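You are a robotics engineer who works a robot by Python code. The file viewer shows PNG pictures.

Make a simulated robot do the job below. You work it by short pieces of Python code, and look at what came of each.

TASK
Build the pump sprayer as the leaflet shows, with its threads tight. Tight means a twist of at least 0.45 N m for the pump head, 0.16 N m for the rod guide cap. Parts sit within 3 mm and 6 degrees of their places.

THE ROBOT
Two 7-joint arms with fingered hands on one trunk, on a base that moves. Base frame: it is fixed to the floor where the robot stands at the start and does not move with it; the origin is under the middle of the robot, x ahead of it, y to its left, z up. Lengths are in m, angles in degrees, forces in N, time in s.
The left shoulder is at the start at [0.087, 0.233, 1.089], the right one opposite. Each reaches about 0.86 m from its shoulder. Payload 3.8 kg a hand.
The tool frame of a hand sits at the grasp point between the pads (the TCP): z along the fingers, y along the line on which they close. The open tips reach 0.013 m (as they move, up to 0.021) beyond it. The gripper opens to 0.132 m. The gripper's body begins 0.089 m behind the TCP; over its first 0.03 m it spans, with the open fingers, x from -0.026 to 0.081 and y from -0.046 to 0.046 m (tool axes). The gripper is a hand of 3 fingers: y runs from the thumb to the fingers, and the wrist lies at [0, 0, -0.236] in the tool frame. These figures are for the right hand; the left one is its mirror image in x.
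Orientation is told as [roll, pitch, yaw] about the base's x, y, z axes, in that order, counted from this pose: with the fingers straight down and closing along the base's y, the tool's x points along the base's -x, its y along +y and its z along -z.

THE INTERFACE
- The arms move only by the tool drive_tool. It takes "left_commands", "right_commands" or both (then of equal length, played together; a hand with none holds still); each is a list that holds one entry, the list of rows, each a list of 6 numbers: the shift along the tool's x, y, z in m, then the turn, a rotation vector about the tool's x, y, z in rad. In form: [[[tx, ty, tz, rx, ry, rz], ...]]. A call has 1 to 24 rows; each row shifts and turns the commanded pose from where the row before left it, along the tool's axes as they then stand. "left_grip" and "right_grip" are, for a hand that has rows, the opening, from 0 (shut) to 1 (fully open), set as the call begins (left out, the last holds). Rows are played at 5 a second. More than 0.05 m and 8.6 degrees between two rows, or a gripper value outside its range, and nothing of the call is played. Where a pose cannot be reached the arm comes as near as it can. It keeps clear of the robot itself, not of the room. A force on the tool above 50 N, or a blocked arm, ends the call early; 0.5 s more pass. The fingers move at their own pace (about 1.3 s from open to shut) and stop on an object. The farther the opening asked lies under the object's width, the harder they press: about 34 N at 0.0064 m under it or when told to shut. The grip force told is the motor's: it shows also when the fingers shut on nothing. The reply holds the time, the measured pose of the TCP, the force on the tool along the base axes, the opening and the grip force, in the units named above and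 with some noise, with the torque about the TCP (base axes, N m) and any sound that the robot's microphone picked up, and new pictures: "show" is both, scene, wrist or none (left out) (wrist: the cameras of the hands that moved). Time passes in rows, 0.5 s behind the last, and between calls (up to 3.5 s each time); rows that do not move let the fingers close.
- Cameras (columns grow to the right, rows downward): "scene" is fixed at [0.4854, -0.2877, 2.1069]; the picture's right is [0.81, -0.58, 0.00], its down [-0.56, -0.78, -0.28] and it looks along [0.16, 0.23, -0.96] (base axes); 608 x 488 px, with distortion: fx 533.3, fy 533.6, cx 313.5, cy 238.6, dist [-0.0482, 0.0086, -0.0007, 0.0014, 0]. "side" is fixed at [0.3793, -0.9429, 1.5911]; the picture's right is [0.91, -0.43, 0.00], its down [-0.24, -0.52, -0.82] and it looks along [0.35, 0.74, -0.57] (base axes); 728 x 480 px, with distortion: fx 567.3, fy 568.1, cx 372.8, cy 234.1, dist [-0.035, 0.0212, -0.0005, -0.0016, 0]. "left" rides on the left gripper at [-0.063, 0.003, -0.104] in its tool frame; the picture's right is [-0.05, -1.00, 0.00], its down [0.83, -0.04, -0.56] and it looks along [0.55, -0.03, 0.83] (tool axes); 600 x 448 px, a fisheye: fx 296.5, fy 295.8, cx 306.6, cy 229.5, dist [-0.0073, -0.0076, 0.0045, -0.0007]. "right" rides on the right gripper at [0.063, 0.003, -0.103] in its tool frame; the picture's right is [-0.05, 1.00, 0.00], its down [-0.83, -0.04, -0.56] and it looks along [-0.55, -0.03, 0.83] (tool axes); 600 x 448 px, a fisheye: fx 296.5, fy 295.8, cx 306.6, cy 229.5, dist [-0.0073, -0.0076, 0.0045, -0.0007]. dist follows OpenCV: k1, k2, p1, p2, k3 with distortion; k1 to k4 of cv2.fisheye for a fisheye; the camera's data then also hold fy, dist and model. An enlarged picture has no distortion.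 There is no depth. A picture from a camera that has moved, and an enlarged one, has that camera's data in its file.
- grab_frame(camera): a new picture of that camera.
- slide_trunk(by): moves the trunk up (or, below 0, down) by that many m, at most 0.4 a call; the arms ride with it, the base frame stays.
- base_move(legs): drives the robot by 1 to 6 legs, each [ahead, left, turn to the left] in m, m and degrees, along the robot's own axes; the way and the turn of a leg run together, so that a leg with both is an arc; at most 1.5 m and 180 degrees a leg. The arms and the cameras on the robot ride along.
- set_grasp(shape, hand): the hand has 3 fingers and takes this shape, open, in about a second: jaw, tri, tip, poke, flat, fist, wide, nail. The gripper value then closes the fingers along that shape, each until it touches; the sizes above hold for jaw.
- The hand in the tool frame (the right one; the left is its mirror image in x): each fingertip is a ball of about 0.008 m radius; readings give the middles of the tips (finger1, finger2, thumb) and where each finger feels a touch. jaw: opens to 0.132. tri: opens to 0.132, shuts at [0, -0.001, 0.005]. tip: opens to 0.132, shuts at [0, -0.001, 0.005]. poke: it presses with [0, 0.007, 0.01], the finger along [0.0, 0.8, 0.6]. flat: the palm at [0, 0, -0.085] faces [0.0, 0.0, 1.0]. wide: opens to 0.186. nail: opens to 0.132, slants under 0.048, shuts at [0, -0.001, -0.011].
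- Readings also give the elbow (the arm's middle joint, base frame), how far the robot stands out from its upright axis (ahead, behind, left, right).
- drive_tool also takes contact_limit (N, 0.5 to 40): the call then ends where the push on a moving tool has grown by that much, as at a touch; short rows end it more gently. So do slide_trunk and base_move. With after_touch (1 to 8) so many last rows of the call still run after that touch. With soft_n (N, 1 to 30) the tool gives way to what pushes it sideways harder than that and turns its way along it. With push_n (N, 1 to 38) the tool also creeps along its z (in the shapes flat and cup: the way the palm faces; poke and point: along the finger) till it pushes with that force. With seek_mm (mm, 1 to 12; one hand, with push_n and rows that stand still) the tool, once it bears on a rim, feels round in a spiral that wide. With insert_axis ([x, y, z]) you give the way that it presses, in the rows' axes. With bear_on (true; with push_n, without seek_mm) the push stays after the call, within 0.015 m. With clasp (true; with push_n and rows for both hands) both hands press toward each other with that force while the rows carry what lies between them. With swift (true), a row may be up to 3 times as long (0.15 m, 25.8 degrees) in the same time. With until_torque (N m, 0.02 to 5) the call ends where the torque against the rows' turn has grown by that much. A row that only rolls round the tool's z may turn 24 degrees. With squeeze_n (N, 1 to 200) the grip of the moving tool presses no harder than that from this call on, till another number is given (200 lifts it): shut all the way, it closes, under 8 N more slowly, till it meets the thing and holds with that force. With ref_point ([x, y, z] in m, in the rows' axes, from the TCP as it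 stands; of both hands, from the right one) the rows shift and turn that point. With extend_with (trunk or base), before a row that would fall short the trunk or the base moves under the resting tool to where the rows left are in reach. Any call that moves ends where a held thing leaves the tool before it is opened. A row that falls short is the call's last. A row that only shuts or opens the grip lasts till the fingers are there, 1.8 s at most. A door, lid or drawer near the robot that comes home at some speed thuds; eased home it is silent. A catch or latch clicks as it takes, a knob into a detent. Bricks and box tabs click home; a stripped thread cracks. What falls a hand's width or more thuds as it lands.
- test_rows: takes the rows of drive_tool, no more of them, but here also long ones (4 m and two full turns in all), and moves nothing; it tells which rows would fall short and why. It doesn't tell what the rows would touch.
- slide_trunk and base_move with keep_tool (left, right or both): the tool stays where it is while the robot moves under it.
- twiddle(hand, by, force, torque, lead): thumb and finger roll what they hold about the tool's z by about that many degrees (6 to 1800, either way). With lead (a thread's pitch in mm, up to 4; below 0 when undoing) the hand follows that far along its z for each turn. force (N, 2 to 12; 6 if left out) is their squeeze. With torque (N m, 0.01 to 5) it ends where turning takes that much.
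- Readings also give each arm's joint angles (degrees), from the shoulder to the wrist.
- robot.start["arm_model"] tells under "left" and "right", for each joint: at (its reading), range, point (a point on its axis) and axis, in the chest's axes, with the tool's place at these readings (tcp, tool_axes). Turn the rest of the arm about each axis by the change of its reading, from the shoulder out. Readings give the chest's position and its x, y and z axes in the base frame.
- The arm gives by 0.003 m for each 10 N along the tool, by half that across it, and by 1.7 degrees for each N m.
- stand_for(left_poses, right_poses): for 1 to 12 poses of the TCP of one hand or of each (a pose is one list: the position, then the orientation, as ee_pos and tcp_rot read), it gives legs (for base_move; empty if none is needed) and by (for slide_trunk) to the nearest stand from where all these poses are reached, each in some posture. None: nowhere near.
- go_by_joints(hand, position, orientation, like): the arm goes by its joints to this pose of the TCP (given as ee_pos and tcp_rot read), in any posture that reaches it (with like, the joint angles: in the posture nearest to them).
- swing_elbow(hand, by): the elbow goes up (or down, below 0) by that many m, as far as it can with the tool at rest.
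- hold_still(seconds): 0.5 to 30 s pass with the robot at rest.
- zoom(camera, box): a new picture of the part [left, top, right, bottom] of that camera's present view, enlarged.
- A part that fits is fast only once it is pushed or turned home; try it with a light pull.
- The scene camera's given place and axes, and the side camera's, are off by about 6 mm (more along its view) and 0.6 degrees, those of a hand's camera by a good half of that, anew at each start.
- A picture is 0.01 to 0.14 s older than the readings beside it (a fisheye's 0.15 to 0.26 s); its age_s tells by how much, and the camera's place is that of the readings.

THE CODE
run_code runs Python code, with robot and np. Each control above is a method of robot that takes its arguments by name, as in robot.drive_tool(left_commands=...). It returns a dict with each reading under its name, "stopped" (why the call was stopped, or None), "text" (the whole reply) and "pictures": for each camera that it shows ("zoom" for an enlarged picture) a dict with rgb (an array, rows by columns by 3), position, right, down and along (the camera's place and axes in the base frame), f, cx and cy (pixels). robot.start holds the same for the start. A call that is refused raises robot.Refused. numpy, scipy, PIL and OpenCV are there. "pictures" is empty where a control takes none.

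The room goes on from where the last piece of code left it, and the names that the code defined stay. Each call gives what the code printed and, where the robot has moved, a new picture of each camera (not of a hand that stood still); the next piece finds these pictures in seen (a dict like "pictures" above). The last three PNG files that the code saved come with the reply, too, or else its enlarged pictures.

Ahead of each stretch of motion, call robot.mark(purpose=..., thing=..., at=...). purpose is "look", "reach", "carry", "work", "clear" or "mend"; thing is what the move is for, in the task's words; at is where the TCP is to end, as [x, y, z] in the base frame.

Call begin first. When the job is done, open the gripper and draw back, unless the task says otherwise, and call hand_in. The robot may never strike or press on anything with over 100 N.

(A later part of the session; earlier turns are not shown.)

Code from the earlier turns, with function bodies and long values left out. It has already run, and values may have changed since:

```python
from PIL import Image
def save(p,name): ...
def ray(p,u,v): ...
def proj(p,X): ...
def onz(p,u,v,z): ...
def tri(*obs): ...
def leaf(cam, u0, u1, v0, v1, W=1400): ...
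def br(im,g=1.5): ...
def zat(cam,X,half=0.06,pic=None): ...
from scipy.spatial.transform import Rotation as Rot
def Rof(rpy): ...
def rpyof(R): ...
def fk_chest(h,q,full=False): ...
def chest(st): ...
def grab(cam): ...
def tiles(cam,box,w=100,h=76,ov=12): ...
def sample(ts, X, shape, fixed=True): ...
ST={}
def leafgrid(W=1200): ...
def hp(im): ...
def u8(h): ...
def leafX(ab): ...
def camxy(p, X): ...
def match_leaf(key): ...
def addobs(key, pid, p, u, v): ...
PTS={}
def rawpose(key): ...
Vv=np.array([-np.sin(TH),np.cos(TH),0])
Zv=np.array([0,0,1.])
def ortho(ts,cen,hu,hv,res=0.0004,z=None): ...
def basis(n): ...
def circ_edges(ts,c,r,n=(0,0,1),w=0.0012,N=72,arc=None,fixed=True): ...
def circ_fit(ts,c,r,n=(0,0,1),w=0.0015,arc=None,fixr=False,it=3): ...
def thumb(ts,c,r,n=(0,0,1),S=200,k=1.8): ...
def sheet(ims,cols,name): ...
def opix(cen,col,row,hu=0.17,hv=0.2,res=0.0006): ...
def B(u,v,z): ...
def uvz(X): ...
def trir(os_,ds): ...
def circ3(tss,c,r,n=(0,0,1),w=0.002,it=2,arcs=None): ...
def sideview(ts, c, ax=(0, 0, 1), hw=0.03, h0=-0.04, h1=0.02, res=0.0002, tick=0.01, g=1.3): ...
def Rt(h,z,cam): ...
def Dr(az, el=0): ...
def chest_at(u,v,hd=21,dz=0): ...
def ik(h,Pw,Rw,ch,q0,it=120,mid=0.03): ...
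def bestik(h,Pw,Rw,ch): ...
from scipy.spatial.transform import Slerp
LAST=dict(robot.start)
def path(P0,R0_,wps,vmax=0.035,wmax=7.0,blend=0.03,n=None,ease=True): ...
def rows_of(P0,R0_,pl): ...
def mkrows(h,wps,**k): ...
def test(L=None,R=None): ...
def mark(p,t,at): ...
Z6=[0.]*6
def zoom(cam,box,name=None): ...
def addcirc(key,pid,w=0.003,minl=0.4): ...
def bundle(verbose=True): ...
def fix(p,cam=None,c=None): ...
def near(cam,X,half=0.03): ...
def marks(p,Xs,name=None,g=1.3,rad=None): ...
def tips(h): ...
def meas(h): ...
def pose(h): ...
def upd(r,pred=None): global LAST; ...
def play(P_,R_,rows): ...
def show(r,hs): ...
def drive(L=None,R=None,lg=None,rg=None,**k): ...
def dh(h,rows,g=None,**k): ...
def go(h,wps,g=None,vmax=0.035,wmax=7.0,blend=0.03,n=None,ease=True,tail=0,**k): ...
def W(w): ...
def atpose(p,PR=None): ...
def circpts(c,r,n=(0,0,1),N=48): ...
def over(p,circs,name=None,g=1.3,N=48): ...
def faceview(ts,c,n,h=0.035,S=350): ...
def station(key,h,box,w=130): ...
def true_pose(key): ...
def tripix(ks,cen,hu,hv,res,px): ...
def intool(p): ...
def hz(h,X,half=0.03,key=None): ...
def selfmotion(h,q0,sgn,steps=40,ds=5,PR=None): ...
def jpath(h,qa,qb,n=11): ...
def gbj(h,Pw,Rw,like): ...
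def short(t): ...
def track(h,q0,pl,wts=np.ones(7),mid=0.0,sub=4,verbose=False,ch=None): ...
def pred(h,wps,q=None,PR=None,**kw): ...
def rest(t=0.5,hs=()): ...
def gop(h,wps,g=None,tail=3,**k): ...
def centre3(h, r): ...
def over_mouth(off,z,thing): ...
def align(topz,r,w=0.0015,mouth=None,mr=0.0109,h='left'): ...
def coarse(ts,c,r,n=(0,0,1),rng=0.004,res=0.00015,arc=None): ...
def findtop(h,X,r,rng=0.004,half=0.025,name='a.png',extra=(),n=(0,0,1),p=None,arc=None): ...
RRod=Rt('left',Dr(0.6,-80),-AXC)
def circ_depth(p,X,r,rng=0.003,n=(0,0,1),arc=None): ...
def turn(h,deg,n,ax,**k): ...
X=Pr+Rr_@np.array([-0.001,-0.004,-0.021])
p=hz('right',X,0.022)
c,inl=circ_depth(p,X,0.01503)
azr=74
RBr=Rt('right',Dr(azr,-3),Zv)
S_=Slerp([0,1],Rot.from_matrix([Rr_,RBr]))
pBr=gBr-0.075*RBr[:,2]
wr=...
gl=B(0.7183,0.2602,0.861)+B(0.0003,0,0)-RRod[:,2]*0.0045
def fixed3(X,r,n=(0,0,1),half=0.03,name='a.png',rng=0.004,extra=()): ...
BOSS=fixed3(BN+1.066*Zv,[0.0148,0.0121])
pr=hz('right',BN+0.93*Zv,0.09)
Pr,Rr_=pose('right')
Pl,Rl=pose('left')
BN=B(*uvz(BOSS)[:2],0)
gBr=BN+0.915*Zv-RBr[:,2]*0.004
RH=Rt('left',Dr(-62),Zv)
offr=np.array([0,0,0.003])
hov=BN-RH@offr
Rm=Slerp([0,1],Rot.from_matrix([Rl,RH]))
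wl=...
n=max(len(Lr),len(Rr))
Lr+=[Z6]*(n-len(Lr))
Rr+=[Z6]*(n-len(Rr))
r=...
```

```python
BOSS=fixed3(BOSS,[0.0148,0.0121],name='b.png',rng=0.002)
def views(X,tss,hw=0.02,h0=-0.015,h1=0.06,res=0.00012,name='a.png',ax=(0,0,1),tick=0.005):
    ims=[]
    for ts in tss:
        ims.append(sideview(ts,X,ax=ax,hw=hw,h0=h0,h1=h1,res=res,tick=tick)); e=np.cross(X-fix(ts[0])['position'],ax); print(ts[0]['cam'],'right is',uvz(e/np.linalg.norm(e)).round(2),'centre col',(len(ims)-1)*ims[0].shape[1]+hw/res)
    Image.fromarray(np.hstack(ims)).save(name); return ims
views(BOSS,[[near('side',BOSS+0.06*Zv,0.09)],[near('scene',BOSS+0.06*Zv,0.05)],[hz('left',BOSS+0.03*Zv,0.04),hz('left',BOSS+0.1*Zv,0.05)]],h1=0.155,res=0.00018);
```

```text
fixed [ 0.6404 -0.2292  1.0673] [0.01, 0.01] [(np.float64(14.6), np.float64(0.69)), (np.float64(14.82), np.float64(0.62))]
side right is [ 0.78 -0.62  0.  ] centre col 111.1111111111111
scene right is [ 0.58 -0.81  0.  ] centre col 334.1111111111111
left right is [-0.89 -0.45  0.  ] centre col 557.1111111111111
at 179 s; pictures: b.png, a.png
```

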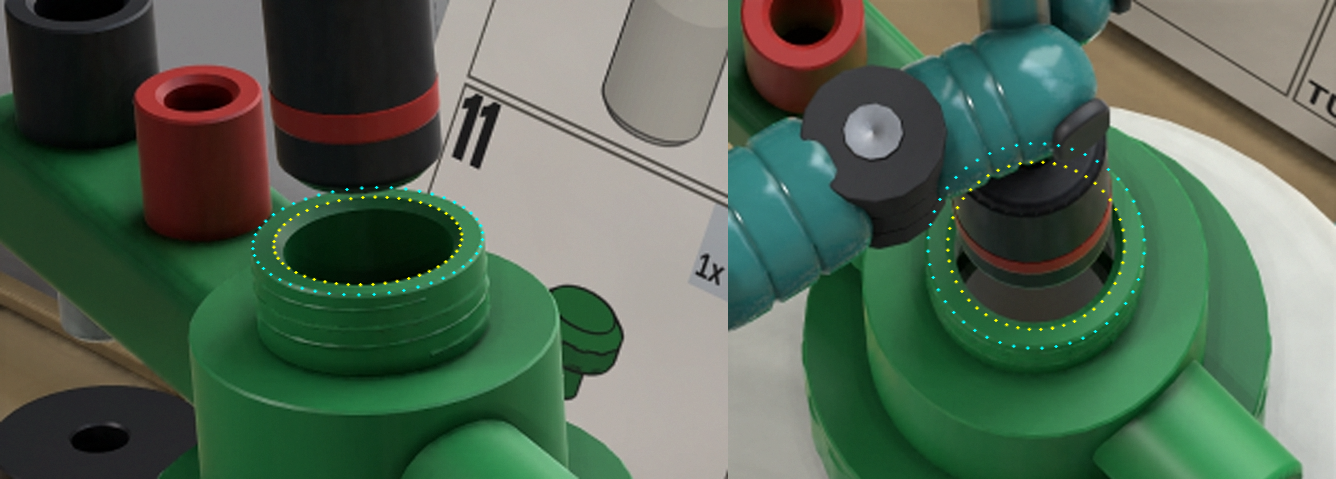

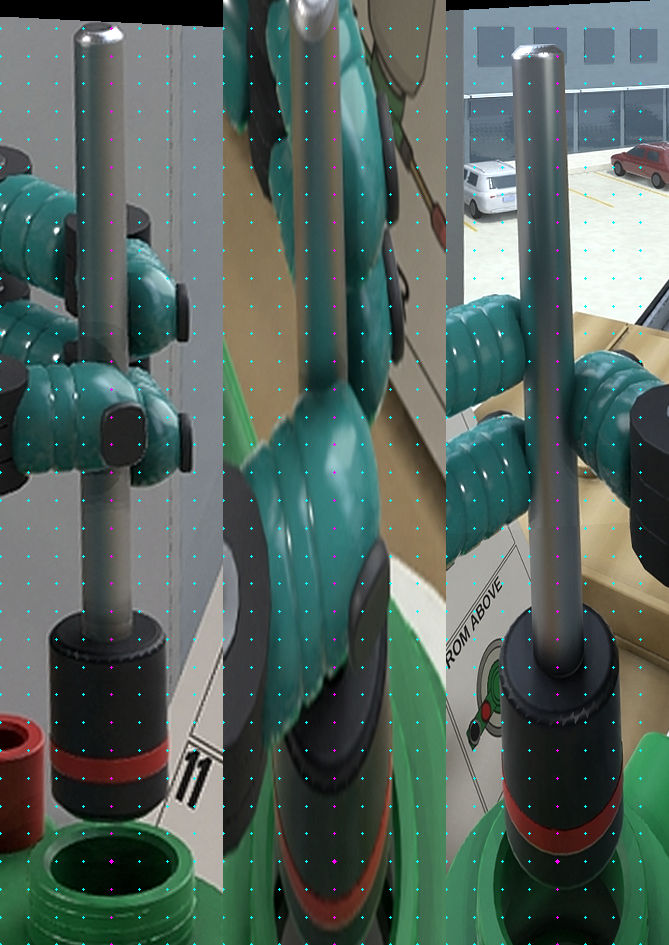

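```python
import inspect
print(pose('left'),pose('right'))
print(LAST['text'] if 'text' in LAST else LAST.keys())
```

```text
(array([0.6782, 0.0186, 1.15  ]), array([[ 0.003 ,  0.6547,  0.7559],
       [-0.0013,  0.7559, -0.6547],
       [-1.    ,  0.001 ,  0.0031]])) (array([0.6808, 0.0111, 0.9155]), array([[-0.0034,  0.9961, -0.0885],
       [ 0.0552,  0.0886,  0.9945],
       [ 0.9985, -0.0015, -0.0552]]))
time: 179.4
left_ee_pos: [0.6785, 0.0193, 1.1496]
left_tcp_rot: [160.2, -89.8, 159.0]
left_ft_force: [-0.3, -0.3, -0.1]
left_mean force: [0.12, 0.16, -0.21]
left_moment: [-0.02, 0.04, 0.0]
left_gripper_width: 0.0035
left_grip_force: 15.0
left_shape: jaw
left_fingertips: [[-0.0116, 0.0101, 0.005], [0.0115, 0.0091, 0.0052], [0.0, -0.01, 0.0043]]
left_touch: [[-0.012, 0.0048, 0.0029], [0.011, 0.0039, 0.0042], [-0.0003, -0.0035, 0.002]]
left_joint angles: [85.0, 70.6, -33.2, 134.0, -128.9, 28.1, -44.0]
left_elbow: [0.3428, 0.4048, 1.0464]
right_ee_pos: [0.6807, 0.0105, 0.9159]
right_tcp_rot: [-1.7, 86.8, -86.6]
right_ft_force: [0.0, 0.1, 0.1]
right_mean force: [-0.32, 0.12, 0.17]
right_moment: [0.02, 0.02, 0.01]
right_gripper_width: 0.1147
right_grip_force: 29.4
right_shape: jaw
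right_fingertips: [[0.0119, 0.064, 0.0056], [-0.0119, 0.0641, 0.0065], [0.0001, -0.0657, 0.0044]]
right_touch: [[0.0113, 0.059, 0.0035], [-0.0115, 0.0591, 0.0044], [0.0002, -0.0612, 0.0013]]
right_joint angles: [56.4, 64.5, -41.5, 119.5, 136.8, -14.9, 17.8]
right_elbow: [0.6283, -0.5097, 0.9303]
right joints allow a turn about the tool's z of: [180.0, -210.0]
trunk travel left (down, up): [-0.373, 0.109]
robot x, y, heading: [0.2247, -0.1475, 20.7]
stands out: [0.554, 0.28, 0.547, 0.559]
chest position: [0.265, -0.132, 1.0719]
chest axes: [[0.8315, 0.3195, -0.4545], [-0.3587, 0.9335, 0.0], [0.4243, 0.163, 0.8907]]
at 179 s; pictures: none, as the robot has not moved
```

```python
from scipy.spatial.transform import Rotation as Rot
P_,R_=pose('left')
bot=P_+R_@np.array([0.0755,0,0])
axr=np.cross(Dr(60),Zv); axr/=np.linalg.norm(axr)   # turning about this moves the top toward -Dr(60)?
Q=Rot.from_rotvec(np.radians(1.8)*axr).as_matrix()
print('top moves',uvz(Q@Zv*0.14-Zv*0.14)*1e3)
P1=bot+Q@(P_-bot); R1=Q@R_
print(uvz(P1))
P2=P1.copy(); P2[2]=1.100
mark('carry','piston rod',P2)
r=go('left',[(P1-0.003*Zv,R1,0.003),(P2,R1,0.006)],blend=0.001,contact_limit=5)
```

```text
top moves [-2.1988 -3.8084 -0.0691]
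[ 0.6386 -0.2277  1.15  ]
STOPPED: stopped in row 11 (left hand): the force on the tool changed by as much as was asked; the commanded pose now lies on the row's line, as far along as the tool got
left t 182.4 uvz [ 0.6392 -0.2279  1.1063] rot [59.1, -88.5, -99.9] F [ 0.   0.1 -1.4] M [0.04 0.   0.  ] w 0.0035 g 14.7 q [78.1, 68.1, -33.6, 135.6, -135.3, 27.6, -46.0]
  | left_touch: [[-0.0122, 0.0046, 0.0031], [0.0114, 0.0023, 0.0039], [0.0, -0.0042, 0.0021]]
  | right_touch: [[0.0109, 0.0585, 0.0048], [-0.0119, 0.0586, 0.0053], [-0.0001, -0.0608, 0.0025]]
  | stopped in row 11 (left hand): the force on the tool changed by as much as was asked; the commanded pose now lies on the row's line, as far along as the tool got
at 182 s; pictures: scene, left, side
```

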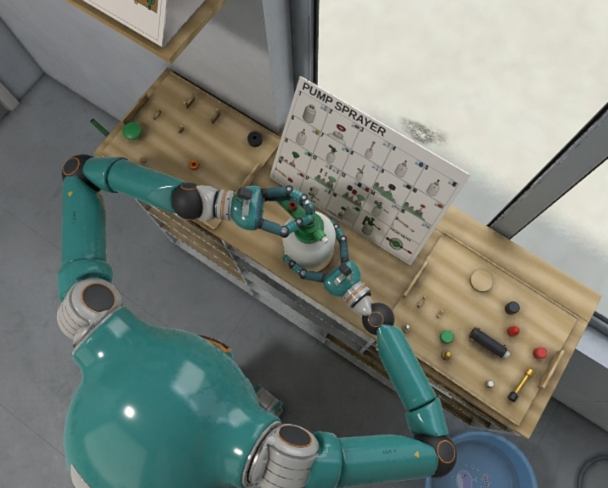

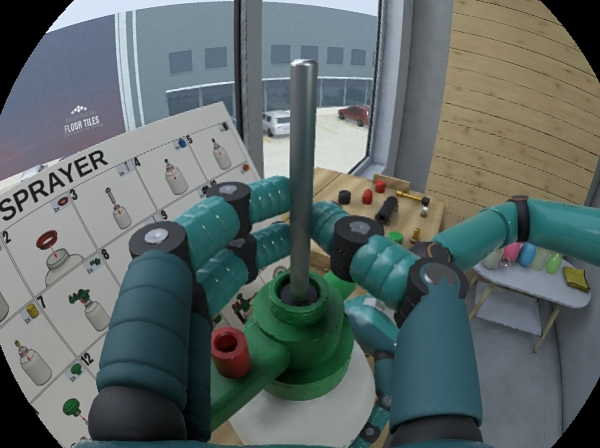

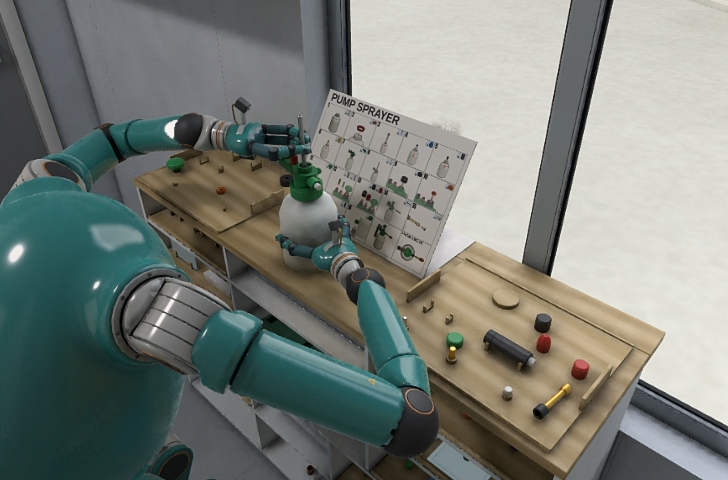

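```python
r=rest(0.5,['left','right'])
print(LAST['left_mean force'] if 'left_mean force' in LAST else None)
P_,R_=pose('left')
ps=near('side',BOSS+0.04*Zv,0.08); pl=hz('left',BOSS+0.03*Zv,0.09)
views(BOSS,[[ps],[pl]],hw=0.04,h0=-0.03,h1=0.12,res=0.00025)
```

```text
left t 182.9 uvz [ 0.6392 -0.2279  1.1063] rot [60.1, -88.5, -101.0] F [ 0.1  0.4 -0.8] M [-0.03 -0.02  0.  ] w 0.0035 g 14.8 q [78.1, 68.1, -33.6, 135.6, -135.3, 27.5, -46.0]
right t 182.9 uvz [ 0.6397 -0.2338  0.9155] rot [-1.7, 86.8, -86.6] F [-0.6 -0.8  0.2] M [ 0.02  0.02 -0.01] w 0.1138 g 29.7 q [56.4, 64.5, -41.5, 119.5, 136.8, -14.8, 17.8]
  | left_mean force: [0.46, 0.04, -0.6]
  | left_touch: [[-0.0127, 0.0055, 0.0033], [0.0115, 0.0042, 0.0042], [0.001, -0.0038, 0.002]]
  | right_mean force: [-0.6, -0.03, 0.13]
  | right_touch: [[0.0108, 0.0589, 0.0039], [-0.0125, 0.0597, 0.0045], [0.0003, -0.0608, 0.002]]
[0.46, 0.04, -0.6]
side right is [ 0.78 -0.62  0.  ] centre col 160.0
left right is [-0.88 -0.48  0.  ] centre col 480.0
at 183 s; pictures: scene, side, a.png
```

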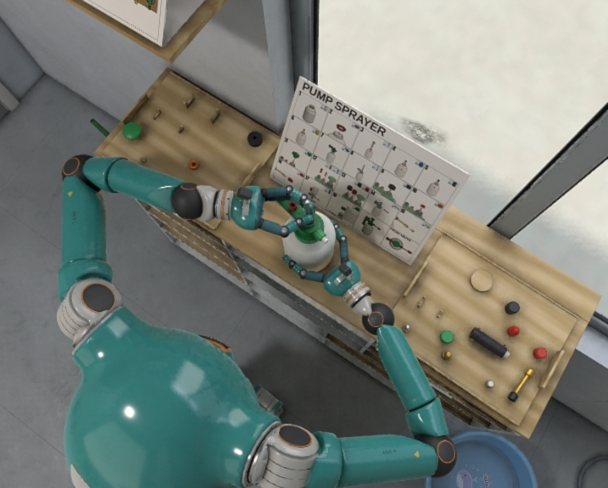

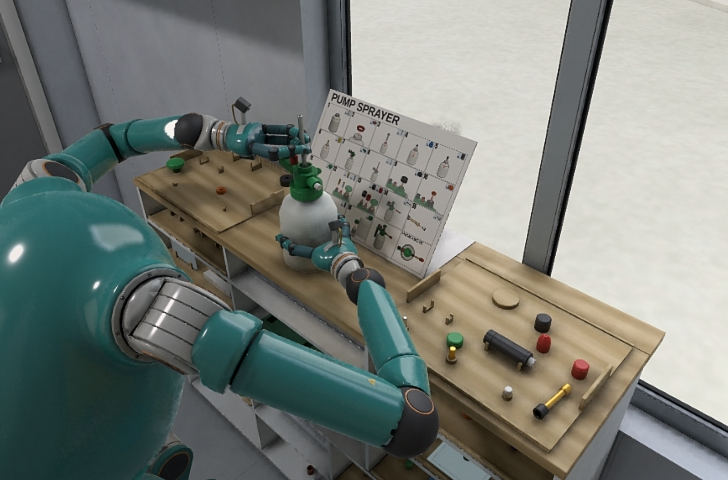

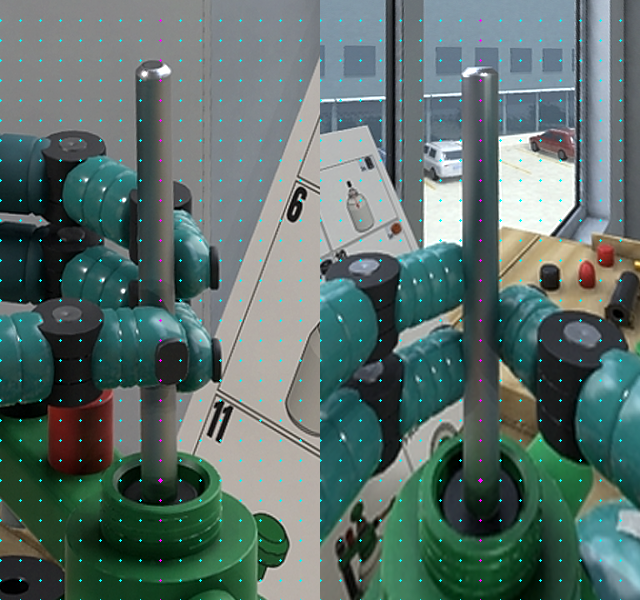

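```python
P_,R_=pose('left')
P2=P_.copy(); P2[2]=1.0995
r=go('left',[(P2,R_,0.002)],ease=False,contact_limit=12,tail=2)
```

```text
left t 184.3 uvz [ 0.6391 -0.2286  1.0994] rot [59.3, -88.6, -100.2] F [-0.2  0.2 -0.8] M [ 0.01 -0.04 -0.02] w 0.0035 g 14.8 q [77.0, 67.6, -33.7, 135.7, -136.2, 27.3, -46.2]
  | left_mean force: [0.19, 0.28, -0.15]
  | left_touch: [[-0.0122, 0.0052, 0.0031], [0.0108, 0.0042, 0.0045], [0.0002, -0.0038, 0.0021]]
  | right_mean force: [-0.82, -0.43, -0.05]
  | right_touch: [[0.011, 0.0587, 0.004], [-0.0123, 0.0597, 0.0049], [0.0001, -0.0615, 0.0018]]
at 184 s; pictures: scene, left, side
```

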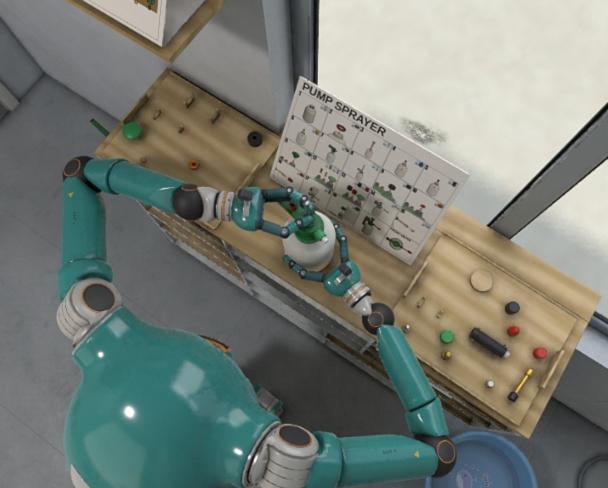

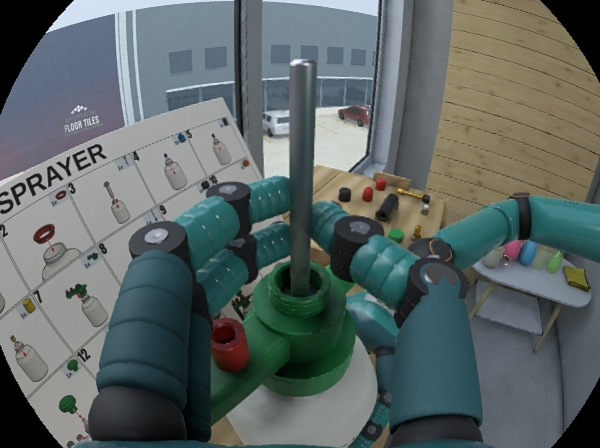

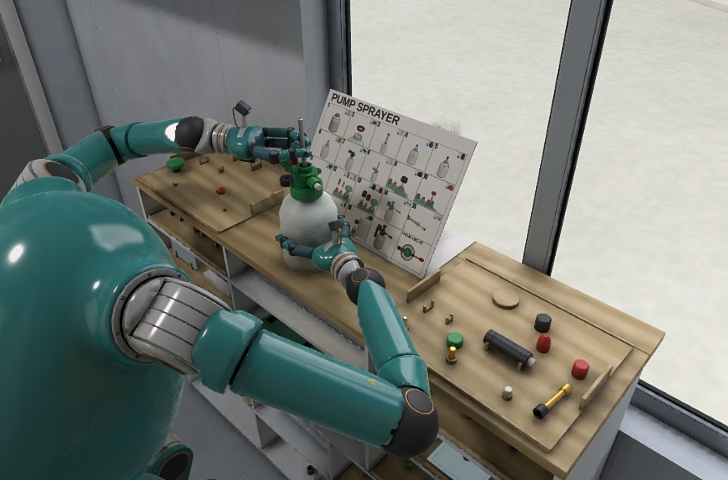

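```python
P_,R_=pose('left')
mark('clear','piston rod',P_)
r=dh('left',[Z6]*4,W(0.05))
ps=near('side',BOSS+0.02*Zv,0.06); pl=hz('left',BOSS+0.02*Zv,0.07)
views(BOSS,[[ps],[pl]],hw=0.03,h0=-0.03,h1=0.07,res=0.0002)
```

```text
left t 186.3 uvz [ 0.6385 -0.228   1.0995] rot [59.3, -88.4, -100.2] F [ 0.3  0.1 -0.5] M [0. 0. 0.] w 0.0497 g 0.0 q [76.8, 67.6, -33.6, 135.7, -136.4, 27.2, -46.3]
  | left_mean force: [-0.1, 0.06, -0.22]
  | right_mean force: [-0.21, -0.07, -0.14]
  | right_touch: [[0.0111, 0.0583, 0.0034], [-0.0121, 0.0592, 0.005], [-0.0001, -0.0618, 0.0016]]
side right is [ 0.78 -0.62  0.  ] centre col 150.0
left right is [-0.87 -0.48  0.  ] centre col 450.0
at 186 s; pictures: scene, left, side, a.png
```

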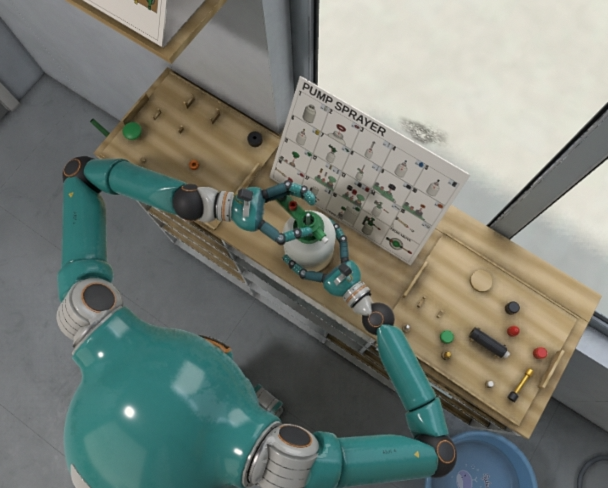

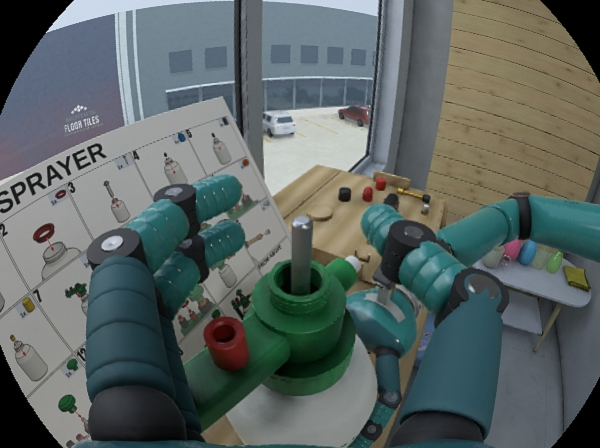

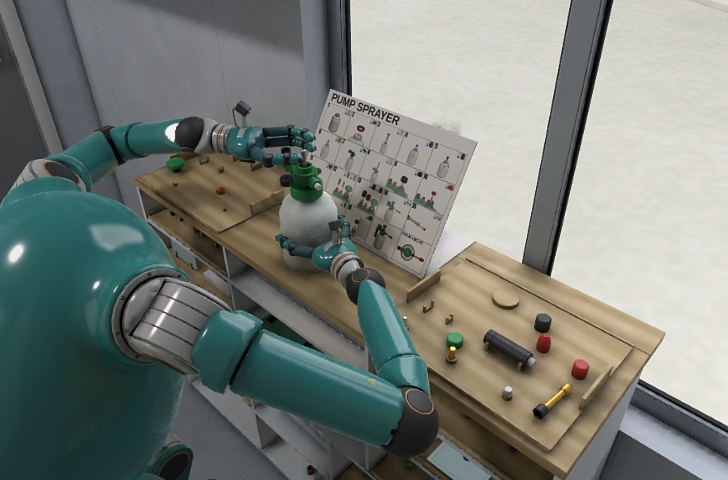

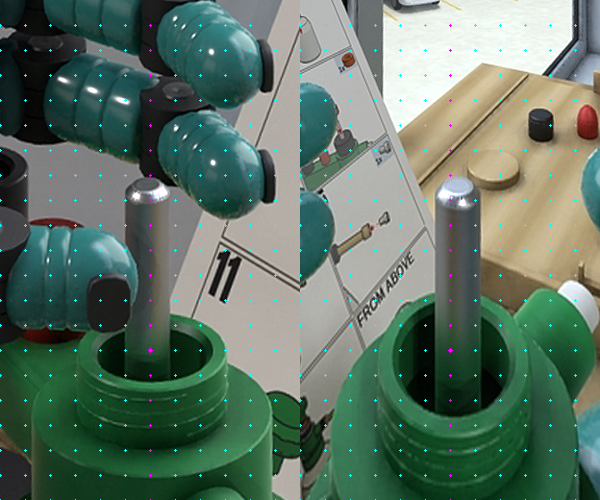

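```python
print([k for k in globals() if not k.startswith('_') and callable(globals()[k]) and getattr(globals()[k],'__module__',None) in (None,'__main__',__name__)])
print(ST.keys())
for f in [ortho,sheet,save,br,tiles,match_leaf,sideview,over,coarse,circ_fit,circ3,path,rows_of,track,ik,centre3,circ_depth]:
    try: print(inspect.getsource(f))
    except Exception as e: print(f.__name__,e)
print({k:uvz(v).round(4) for k,v in PTS.items() if k.startswith('p')})
```

```text
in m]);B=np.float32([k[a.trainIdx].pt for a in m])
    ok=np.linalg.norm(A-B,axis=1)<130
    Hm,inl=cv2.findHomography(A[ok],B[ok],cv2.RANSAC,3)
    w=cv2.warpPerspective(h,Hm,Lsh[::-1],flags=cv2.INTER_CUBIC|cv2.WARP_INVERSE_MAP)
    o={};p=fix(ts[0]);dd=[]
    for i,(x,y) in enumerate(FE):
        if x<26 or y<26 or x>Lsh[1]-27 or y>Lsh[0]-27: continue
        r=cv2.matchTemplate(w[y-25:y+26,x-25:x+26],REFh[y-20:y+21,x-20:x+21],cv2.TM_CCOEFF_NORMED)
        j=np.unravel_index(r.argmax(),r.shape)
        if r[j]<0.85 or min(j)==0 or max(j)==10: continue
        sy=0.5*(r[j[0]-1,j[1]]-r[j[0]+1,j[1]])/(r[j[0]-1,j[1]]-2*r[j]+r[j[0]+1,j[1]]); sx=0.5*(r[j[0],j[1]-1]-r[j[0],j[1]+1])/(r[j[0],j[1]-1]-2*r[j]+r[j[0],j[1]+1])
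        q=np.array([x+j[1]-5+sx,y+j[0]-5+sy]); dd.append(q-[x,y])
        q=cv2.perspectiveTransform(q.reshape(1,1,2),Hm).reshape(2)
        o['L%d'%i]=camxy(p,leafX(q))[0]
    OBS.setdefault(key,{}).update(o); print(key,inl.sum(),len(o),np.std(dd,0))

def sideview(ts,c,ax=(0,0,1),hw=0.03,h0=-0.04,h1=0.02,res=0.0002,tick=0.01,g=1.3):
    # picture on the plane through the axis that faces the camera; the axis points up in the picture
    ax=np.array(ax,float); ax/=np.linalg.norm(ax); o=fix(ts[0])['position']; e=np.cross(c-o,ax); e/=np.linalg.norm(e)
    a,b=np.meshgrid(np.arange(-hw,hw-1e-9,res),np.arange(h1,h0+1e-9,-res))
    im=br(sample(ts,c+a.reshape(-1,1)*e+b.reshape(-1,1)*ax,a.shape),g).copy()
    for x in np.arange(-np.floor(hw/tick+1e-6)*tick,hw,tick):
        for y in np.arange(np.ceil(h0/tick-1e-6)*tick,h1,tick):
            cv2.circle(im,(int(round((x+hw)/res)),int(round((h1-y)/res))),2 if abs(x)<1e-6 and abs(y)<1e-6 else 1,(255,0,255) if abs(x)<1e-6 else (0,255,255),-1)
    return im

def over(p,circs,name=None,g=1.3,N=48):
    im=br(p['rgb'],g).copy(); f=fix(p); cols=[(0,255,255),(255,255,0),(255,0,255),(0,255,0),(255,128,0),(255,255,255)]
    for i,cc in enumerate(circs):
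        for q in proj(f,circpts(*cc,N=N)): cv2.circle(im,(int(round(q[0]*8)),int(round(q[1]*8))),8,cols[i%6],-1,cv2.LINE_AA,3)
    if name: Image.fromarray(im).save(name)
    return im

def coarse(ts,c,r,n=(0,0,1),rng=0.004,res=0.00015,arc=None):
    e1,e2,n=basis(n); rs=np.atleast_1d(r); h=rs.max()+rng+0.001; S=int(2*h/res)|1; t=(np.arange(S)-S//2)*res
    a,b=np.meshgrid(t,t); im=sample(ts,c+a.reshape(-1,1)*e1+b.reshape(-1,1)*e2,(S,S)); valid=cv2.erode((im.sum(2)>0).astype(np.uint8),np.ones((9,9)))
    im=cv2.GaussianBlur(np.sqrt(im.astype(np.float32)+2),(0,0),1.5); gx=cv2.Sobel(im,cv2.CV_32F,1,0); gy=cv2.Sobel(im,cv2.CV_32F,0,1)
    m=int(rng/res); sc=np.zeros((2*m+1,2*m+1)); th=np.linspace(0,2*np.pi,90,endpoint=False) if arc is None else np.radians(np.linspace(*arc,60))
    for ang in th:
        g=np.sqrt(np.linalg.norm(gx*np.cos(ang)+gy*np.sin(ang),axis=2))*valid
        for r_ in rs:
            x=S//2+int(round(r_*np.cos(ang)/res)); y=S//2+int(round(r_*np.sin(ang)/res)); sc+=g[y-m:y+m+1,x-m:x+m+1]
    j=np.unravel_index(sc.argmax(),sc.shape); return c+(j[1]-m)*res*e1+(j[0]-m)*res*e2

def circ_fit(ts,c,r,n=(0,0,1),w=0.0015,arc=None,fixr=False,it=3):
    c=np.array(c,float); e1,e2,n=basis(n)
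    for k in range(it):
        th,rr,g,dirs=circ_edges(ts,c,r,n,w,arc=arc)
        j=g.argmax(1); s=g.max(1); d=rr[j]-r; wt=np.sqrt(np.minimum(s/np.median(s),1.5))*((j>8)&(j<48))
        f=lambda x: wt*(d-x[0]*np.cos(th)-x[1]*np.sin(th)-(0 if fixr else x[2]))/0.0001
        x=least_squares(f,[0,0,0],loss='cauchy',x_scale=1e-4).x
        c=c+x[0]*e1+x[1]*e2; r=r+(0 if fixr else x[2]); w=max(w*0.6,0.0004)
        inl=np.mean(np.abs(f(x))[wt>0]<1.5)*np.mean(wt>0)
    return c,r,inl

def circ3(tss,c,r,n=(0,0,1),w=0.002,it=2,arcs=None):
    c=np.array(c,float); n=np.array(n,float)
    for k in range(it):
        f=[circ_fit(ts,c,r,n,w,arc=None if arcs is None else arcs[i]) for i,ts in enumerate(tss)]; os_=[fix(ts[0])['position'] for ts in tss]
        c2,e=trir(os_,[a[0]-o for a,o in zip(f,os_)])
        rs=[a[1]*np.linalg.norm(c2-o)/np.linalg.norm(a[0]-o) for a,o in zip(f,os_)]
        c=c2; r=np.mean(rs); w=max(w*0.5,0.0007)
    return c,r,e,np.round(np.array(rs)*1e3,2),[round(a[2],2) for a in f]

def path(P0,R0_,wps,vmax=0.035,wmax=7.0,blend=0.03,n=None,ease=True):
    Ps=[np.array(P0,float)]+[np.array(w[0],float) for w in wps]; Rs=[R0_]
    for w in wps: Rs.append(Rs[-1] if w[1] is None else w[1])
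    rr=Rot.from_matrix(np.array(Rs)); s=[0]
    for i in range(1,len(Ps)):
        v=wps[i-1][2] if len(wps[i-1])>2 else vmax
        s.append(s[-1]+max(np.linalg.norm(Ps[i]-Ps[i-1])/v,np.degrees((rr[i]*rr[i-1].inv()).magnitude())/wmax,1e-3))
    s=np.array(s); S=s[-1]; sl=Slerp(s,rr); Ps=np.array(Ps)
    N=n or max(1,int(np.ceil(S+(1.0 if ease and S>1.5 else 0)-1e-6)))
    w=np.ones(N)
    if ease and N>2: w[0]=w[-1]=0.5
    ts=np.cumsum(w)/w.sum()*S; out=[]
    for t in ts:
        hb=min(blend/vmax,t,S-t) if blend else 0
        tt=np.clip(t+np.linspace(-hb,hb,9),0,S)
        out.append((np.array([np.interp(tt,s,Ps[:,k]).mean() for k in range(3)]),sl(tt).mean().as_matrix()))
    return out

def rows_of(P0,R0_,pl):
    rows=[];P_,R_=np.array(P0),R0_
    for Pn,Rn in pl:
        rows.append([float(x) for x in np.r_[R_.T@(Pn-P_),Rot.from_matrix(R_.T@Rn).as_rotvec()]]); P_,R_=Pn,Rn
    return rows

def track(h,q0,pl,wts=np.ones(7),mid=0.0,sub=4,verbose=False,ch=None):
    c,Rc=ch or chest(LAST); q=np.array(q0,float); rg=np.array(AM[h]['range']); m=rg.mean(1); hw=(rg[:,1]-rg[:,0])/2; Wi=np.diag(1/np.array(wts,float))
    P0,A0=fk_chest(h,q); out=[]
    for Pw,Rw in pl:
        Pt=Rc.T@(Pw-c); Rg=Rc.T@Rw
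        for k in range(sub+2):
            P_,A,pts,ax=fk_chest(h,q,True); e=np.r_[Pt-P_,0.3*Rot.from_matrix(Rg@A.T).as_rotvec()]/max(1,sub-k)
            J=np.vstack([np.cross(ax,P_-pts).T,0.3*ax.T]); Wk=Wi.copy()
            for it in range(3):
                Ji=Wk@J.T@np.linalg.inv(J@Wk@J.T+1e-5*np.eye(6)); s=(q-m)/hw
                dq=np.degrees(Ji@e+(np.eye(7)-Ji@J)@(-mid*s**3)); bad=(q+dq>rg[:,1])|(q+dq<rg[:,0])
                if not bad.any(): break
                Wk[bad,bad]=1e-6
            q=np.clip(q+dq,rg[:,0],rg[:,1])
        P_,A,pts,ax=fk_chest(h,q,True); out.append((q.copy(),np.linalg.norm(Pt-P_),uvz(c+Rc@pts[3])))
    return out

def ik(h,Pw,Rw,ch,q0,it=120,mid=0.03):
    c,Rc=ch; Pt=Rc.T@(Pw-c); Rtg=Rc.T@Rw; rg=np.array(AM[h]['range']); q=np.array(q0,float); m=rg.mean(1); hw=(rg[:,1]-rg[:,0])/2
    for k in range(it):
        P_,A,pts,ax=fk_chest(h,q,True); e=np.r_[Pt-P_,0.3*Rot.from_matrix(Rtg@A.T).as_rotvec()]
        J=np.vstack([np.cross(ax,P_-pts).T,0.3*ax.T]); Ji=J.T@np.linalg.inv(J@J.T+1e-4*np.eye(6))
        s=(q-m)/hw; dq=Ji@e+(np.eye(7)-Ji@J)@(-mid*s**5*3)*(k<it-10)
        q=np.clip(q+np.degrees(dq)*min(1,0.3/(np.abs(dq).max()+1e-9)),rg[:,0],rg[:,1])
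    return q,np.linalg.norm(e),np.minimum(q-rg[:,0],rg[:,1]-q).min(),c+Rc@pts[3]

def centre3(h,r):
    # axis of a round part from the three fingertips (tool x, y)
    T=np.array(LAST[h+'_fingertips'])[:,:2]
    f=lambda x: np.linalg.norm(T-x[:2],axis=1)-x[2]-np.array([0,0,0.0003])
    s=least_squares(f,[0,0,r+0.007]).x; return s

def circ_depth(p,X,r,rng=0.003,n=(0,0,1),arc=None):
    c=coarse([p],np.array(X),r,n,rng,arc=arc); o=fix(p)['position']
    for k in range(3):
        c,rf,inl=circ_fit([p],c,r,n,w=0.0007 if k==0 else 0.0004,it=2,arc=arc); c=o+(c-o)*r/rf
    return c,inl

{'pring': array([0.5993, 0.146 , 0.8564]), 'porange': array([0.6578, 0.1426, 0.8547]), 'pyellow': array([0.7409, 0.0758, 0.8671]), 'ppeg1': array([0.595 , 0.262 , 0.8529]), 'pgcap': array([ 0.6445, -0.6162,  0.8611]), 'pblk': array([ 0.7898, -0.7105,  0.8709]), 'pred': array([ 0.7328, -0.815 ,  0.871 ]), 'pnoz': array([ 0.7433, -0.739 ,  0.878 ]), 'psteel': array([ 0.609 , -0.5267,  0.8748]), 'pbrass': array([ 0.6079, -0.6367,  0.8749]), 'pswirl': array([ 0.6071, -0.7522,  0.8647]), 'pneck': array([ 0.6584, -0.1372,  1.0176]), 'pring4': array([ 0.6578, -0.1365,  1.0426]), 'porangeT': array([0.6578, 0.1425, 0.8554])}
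at 186 s; pictures: none, as the robot has not moved
```

```python
def leafim(key,x0,y0,x1,y1,s=2):
    a,b=np.meshgrid(np.arange(x0,x1,1/s),np.arange(y0,y1,1/s))
    return br(sample(ST[key],leafX(np.c_[a.ravel(),b.ravel()]),a.shape),1.3)
im=leafim('right2',0,250,1200,846,1.2)
Image.fromarray(im).save('a.png')
im=leafim('right5',0,250,1200,846,1.2)
Image.fromarray(im).save('b.png')
```

```text
at 186 s; pictures: a.png, b.png
```

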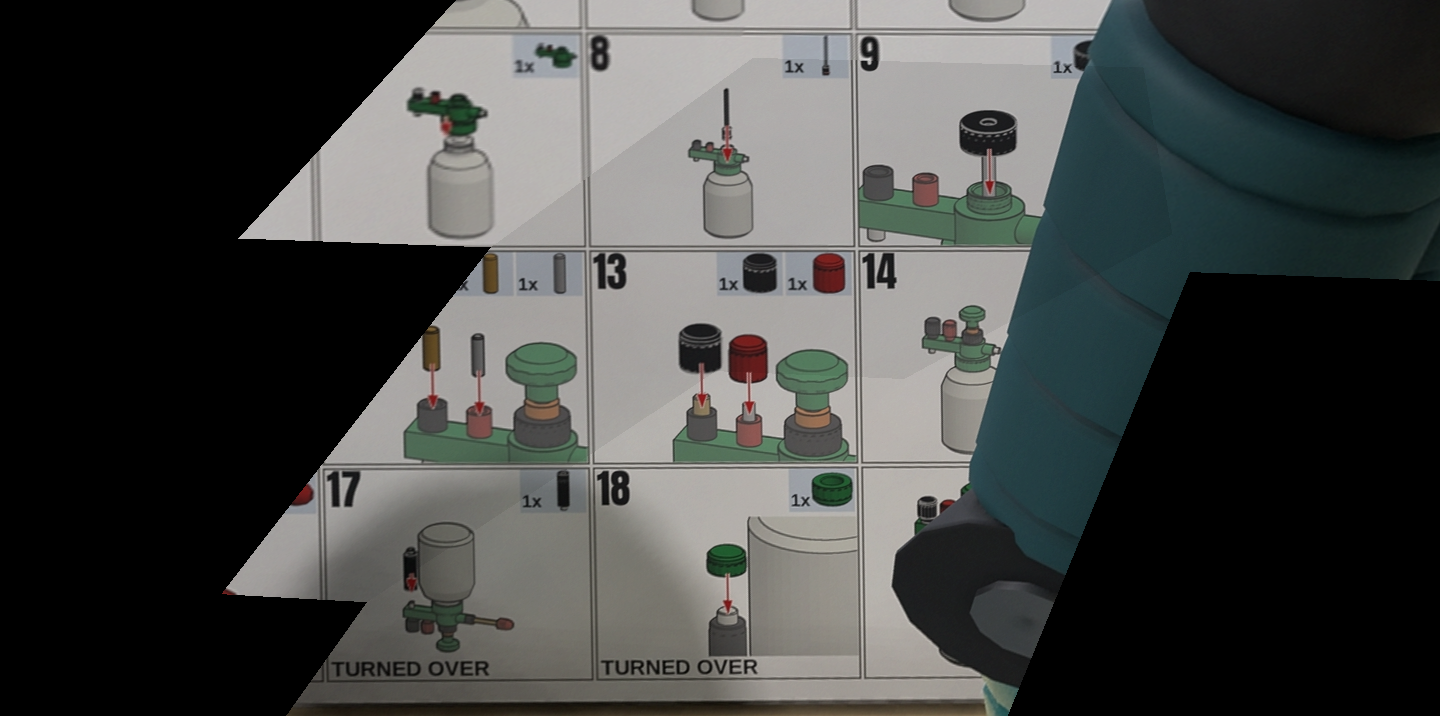

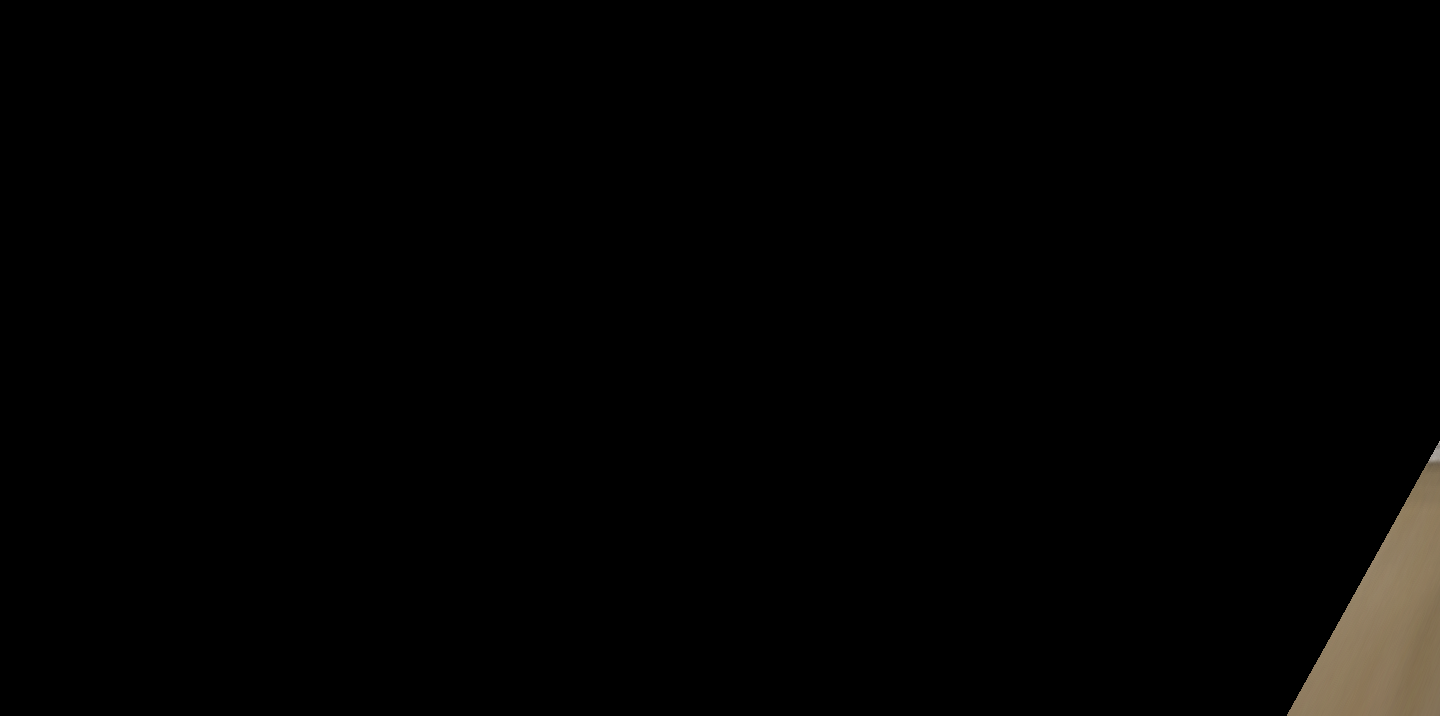

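```python
ims=[leafim('right2',710,275,940,460,3),leafim('side0',710,275,1170,460,3)]
Image.fromarray(np.hstack(ims)).save('a.png')
Image.fromarray(np.hstack([leafim('scene0',710,275,1170,460,3)])).save('b.png')
Image.fromarray(np.hstack([leafim('side0',30,455,270,640,3),leafim('right2',260,455,720,640,3)])).save('c.png')
```

```text
at 186 s; pictures: b.png
```

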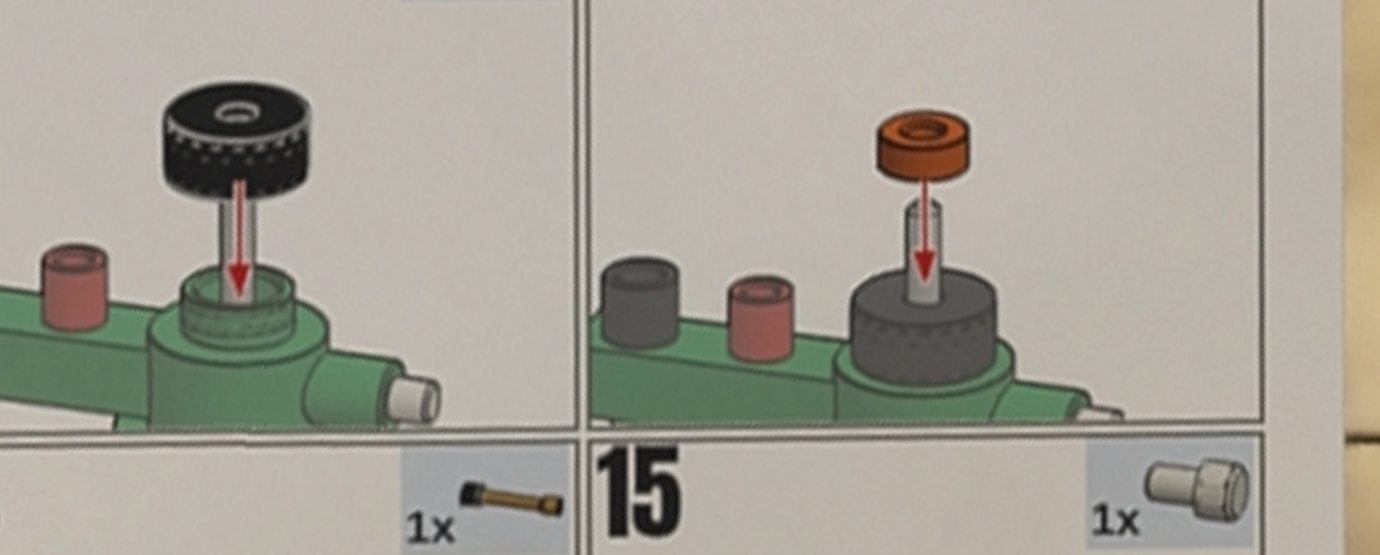

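```python
Xc=B(0.80,0.06,0.863)
vis=[]
for k,ts in ST.items():
    im=ortho(ts,Xc,0.04,0.04,0.00025)
    if (im.sum(2)>0).mean()>0.5: vis.append((k,im))
print([k for k,_ in vis])
ims=[br(im,1.5) for k,im in vis]
while len(ims)%4: ims.append(np.zeros_like(ims[0]))
Image.fromarray(np.vstack([np.hstack(ims[i:i+4]) for i in range(0,len(ims),4)])).save('a.png')
Xk=B(0.64,0.33,0.876)
vis=[]
for k,ts in ST.items():
    im=ortho(ts,Xk,0.06,0.06,0.000375)
    if (im.sum(2)>0).mean()>0.5: vis.append((k,im))
print([k for k,_ in vis])
ims=[br(im,1.3) for k,im in vis]
while len(ims)%4: ims.append(np.zeros_like(ims[0]))
Image.fromarray(np.vstack([np.hstack(ims[i:i+4]) for i in range(0,len(ims),4)])).save('b.png')
```

```text
['scene0', 'side0', 'right0', 'left4', 'left5', 'left7', 'right3', 'left8', 'left9', 'left10']
['scene0', 'side0', 'right0', 'left0', 'left2', 'left5']
at 186 s; pictures: a.png, b.png
```

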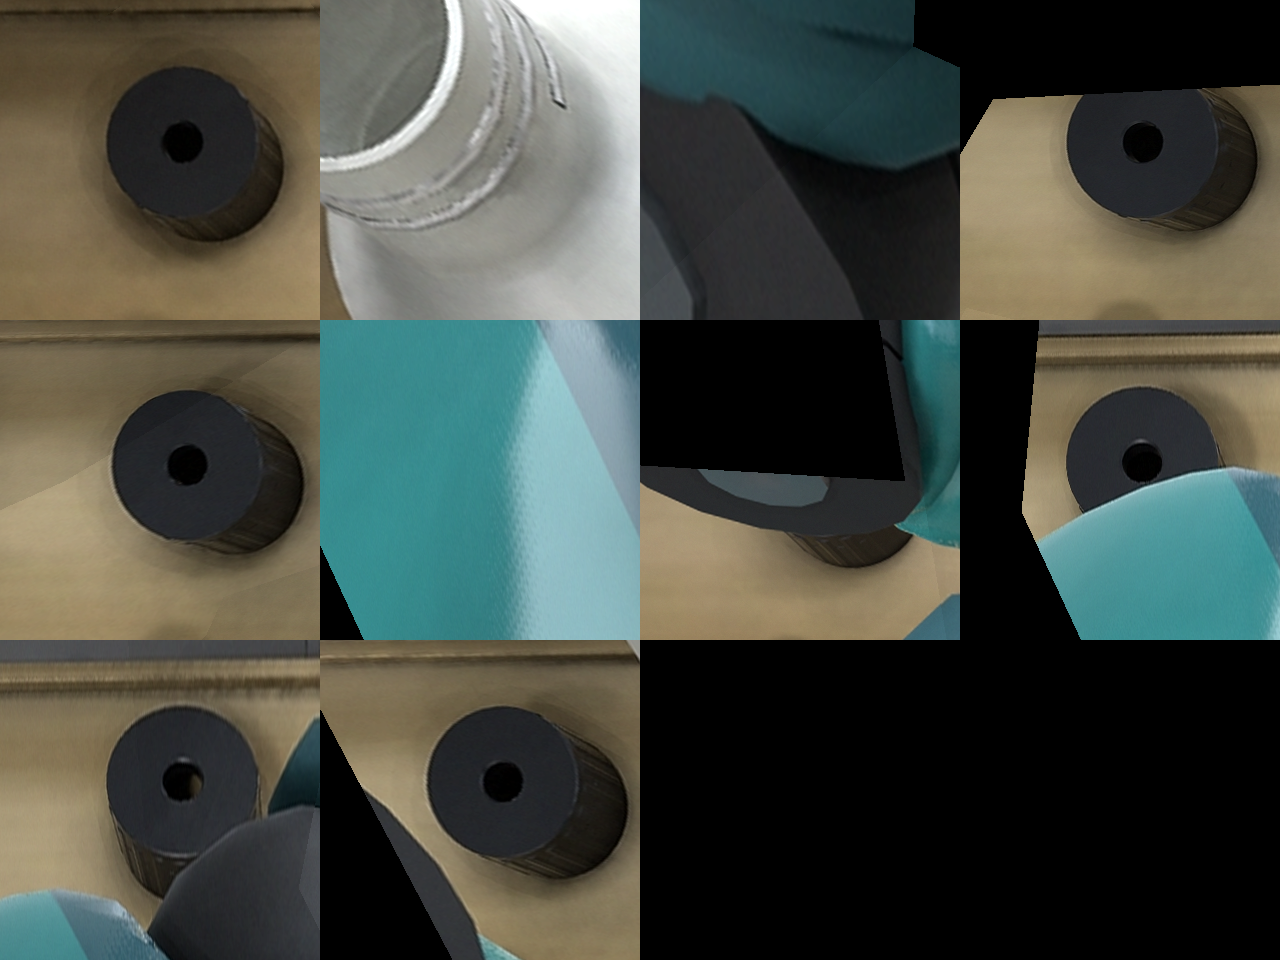

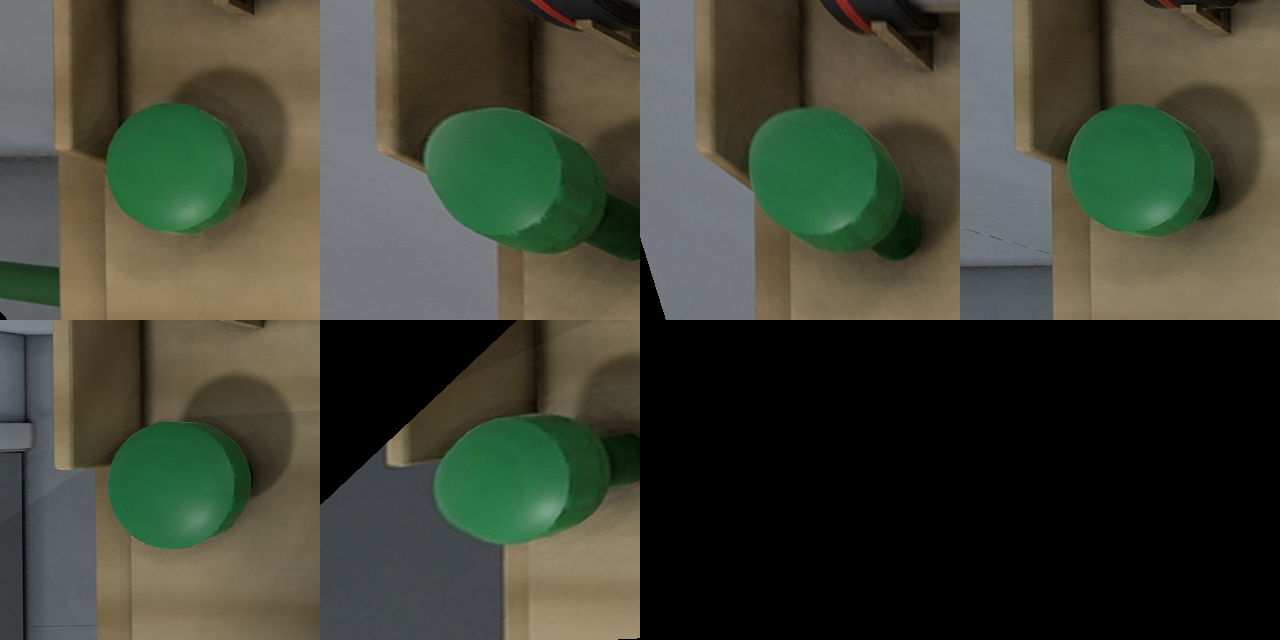

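```python
c,r,e,rs,inl=circ3([ST[k] for k in('scene0','left4','left9','left10')],B(0.8045,0.0545,0.863),0.0188,w=0.001)
print(uvz(c),r,e,rs,inl); GC=c
c2,r2,e,rs,inl=circ3([ST[k] for k in('scene0','left4','left9','left10')],c,0.005,w=0.001)
print(uvz(c2),r2,e,rs,inl)
Xk=B(0.637,0.326,0.876)
views(GC,[ST['left9'],ST['left10'],ST['left4']],hw=0.03,h0=-0.04,h1=0.02,res=0.00015)
views(Xk,[ST['side0'],ST['right0'],ST['left5']],hw=0.035,h0=-0.045,h1=0.025,res=0.00017,name='b.png')
```

```text
[0.8046 0.0545 0.8629] 0.018958529319958436 [0.14, 0.01, 0.12, 0.09] [19.   18.96 18.94 18.93] [np.float64(0.79), np.float64(0.69), np.float64(0.85), np.float64(0.9)]
[0.8046 0.0546 0.8629] 0.00483026042337948 [0.09, 0.1, 0.23, 0.05] [4.95 4.96 4.64 4.78] [np.float64(0.58), np.float64(0.85), np.float64(0.54), np.float64(0.76)]
left right is [ 0.18 -0.98  0.  ] centre col 200.0
left right is [ 0.9  -0.43  0.  ] centre col 600.0
left right is [ 0.93 -0.37  0.  ] centre col 1000.0
side right is [ 0.91 -0.42  0.  ] centre col 205.88235294117646
right right is [ 0.79 -0.61  0.  ] centre col 617.8823529411765
left right is [ 0.98  0.19 -0.  ] centre col 1029.8823529411766
at 186 s; pictures: a.png, b.png
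```

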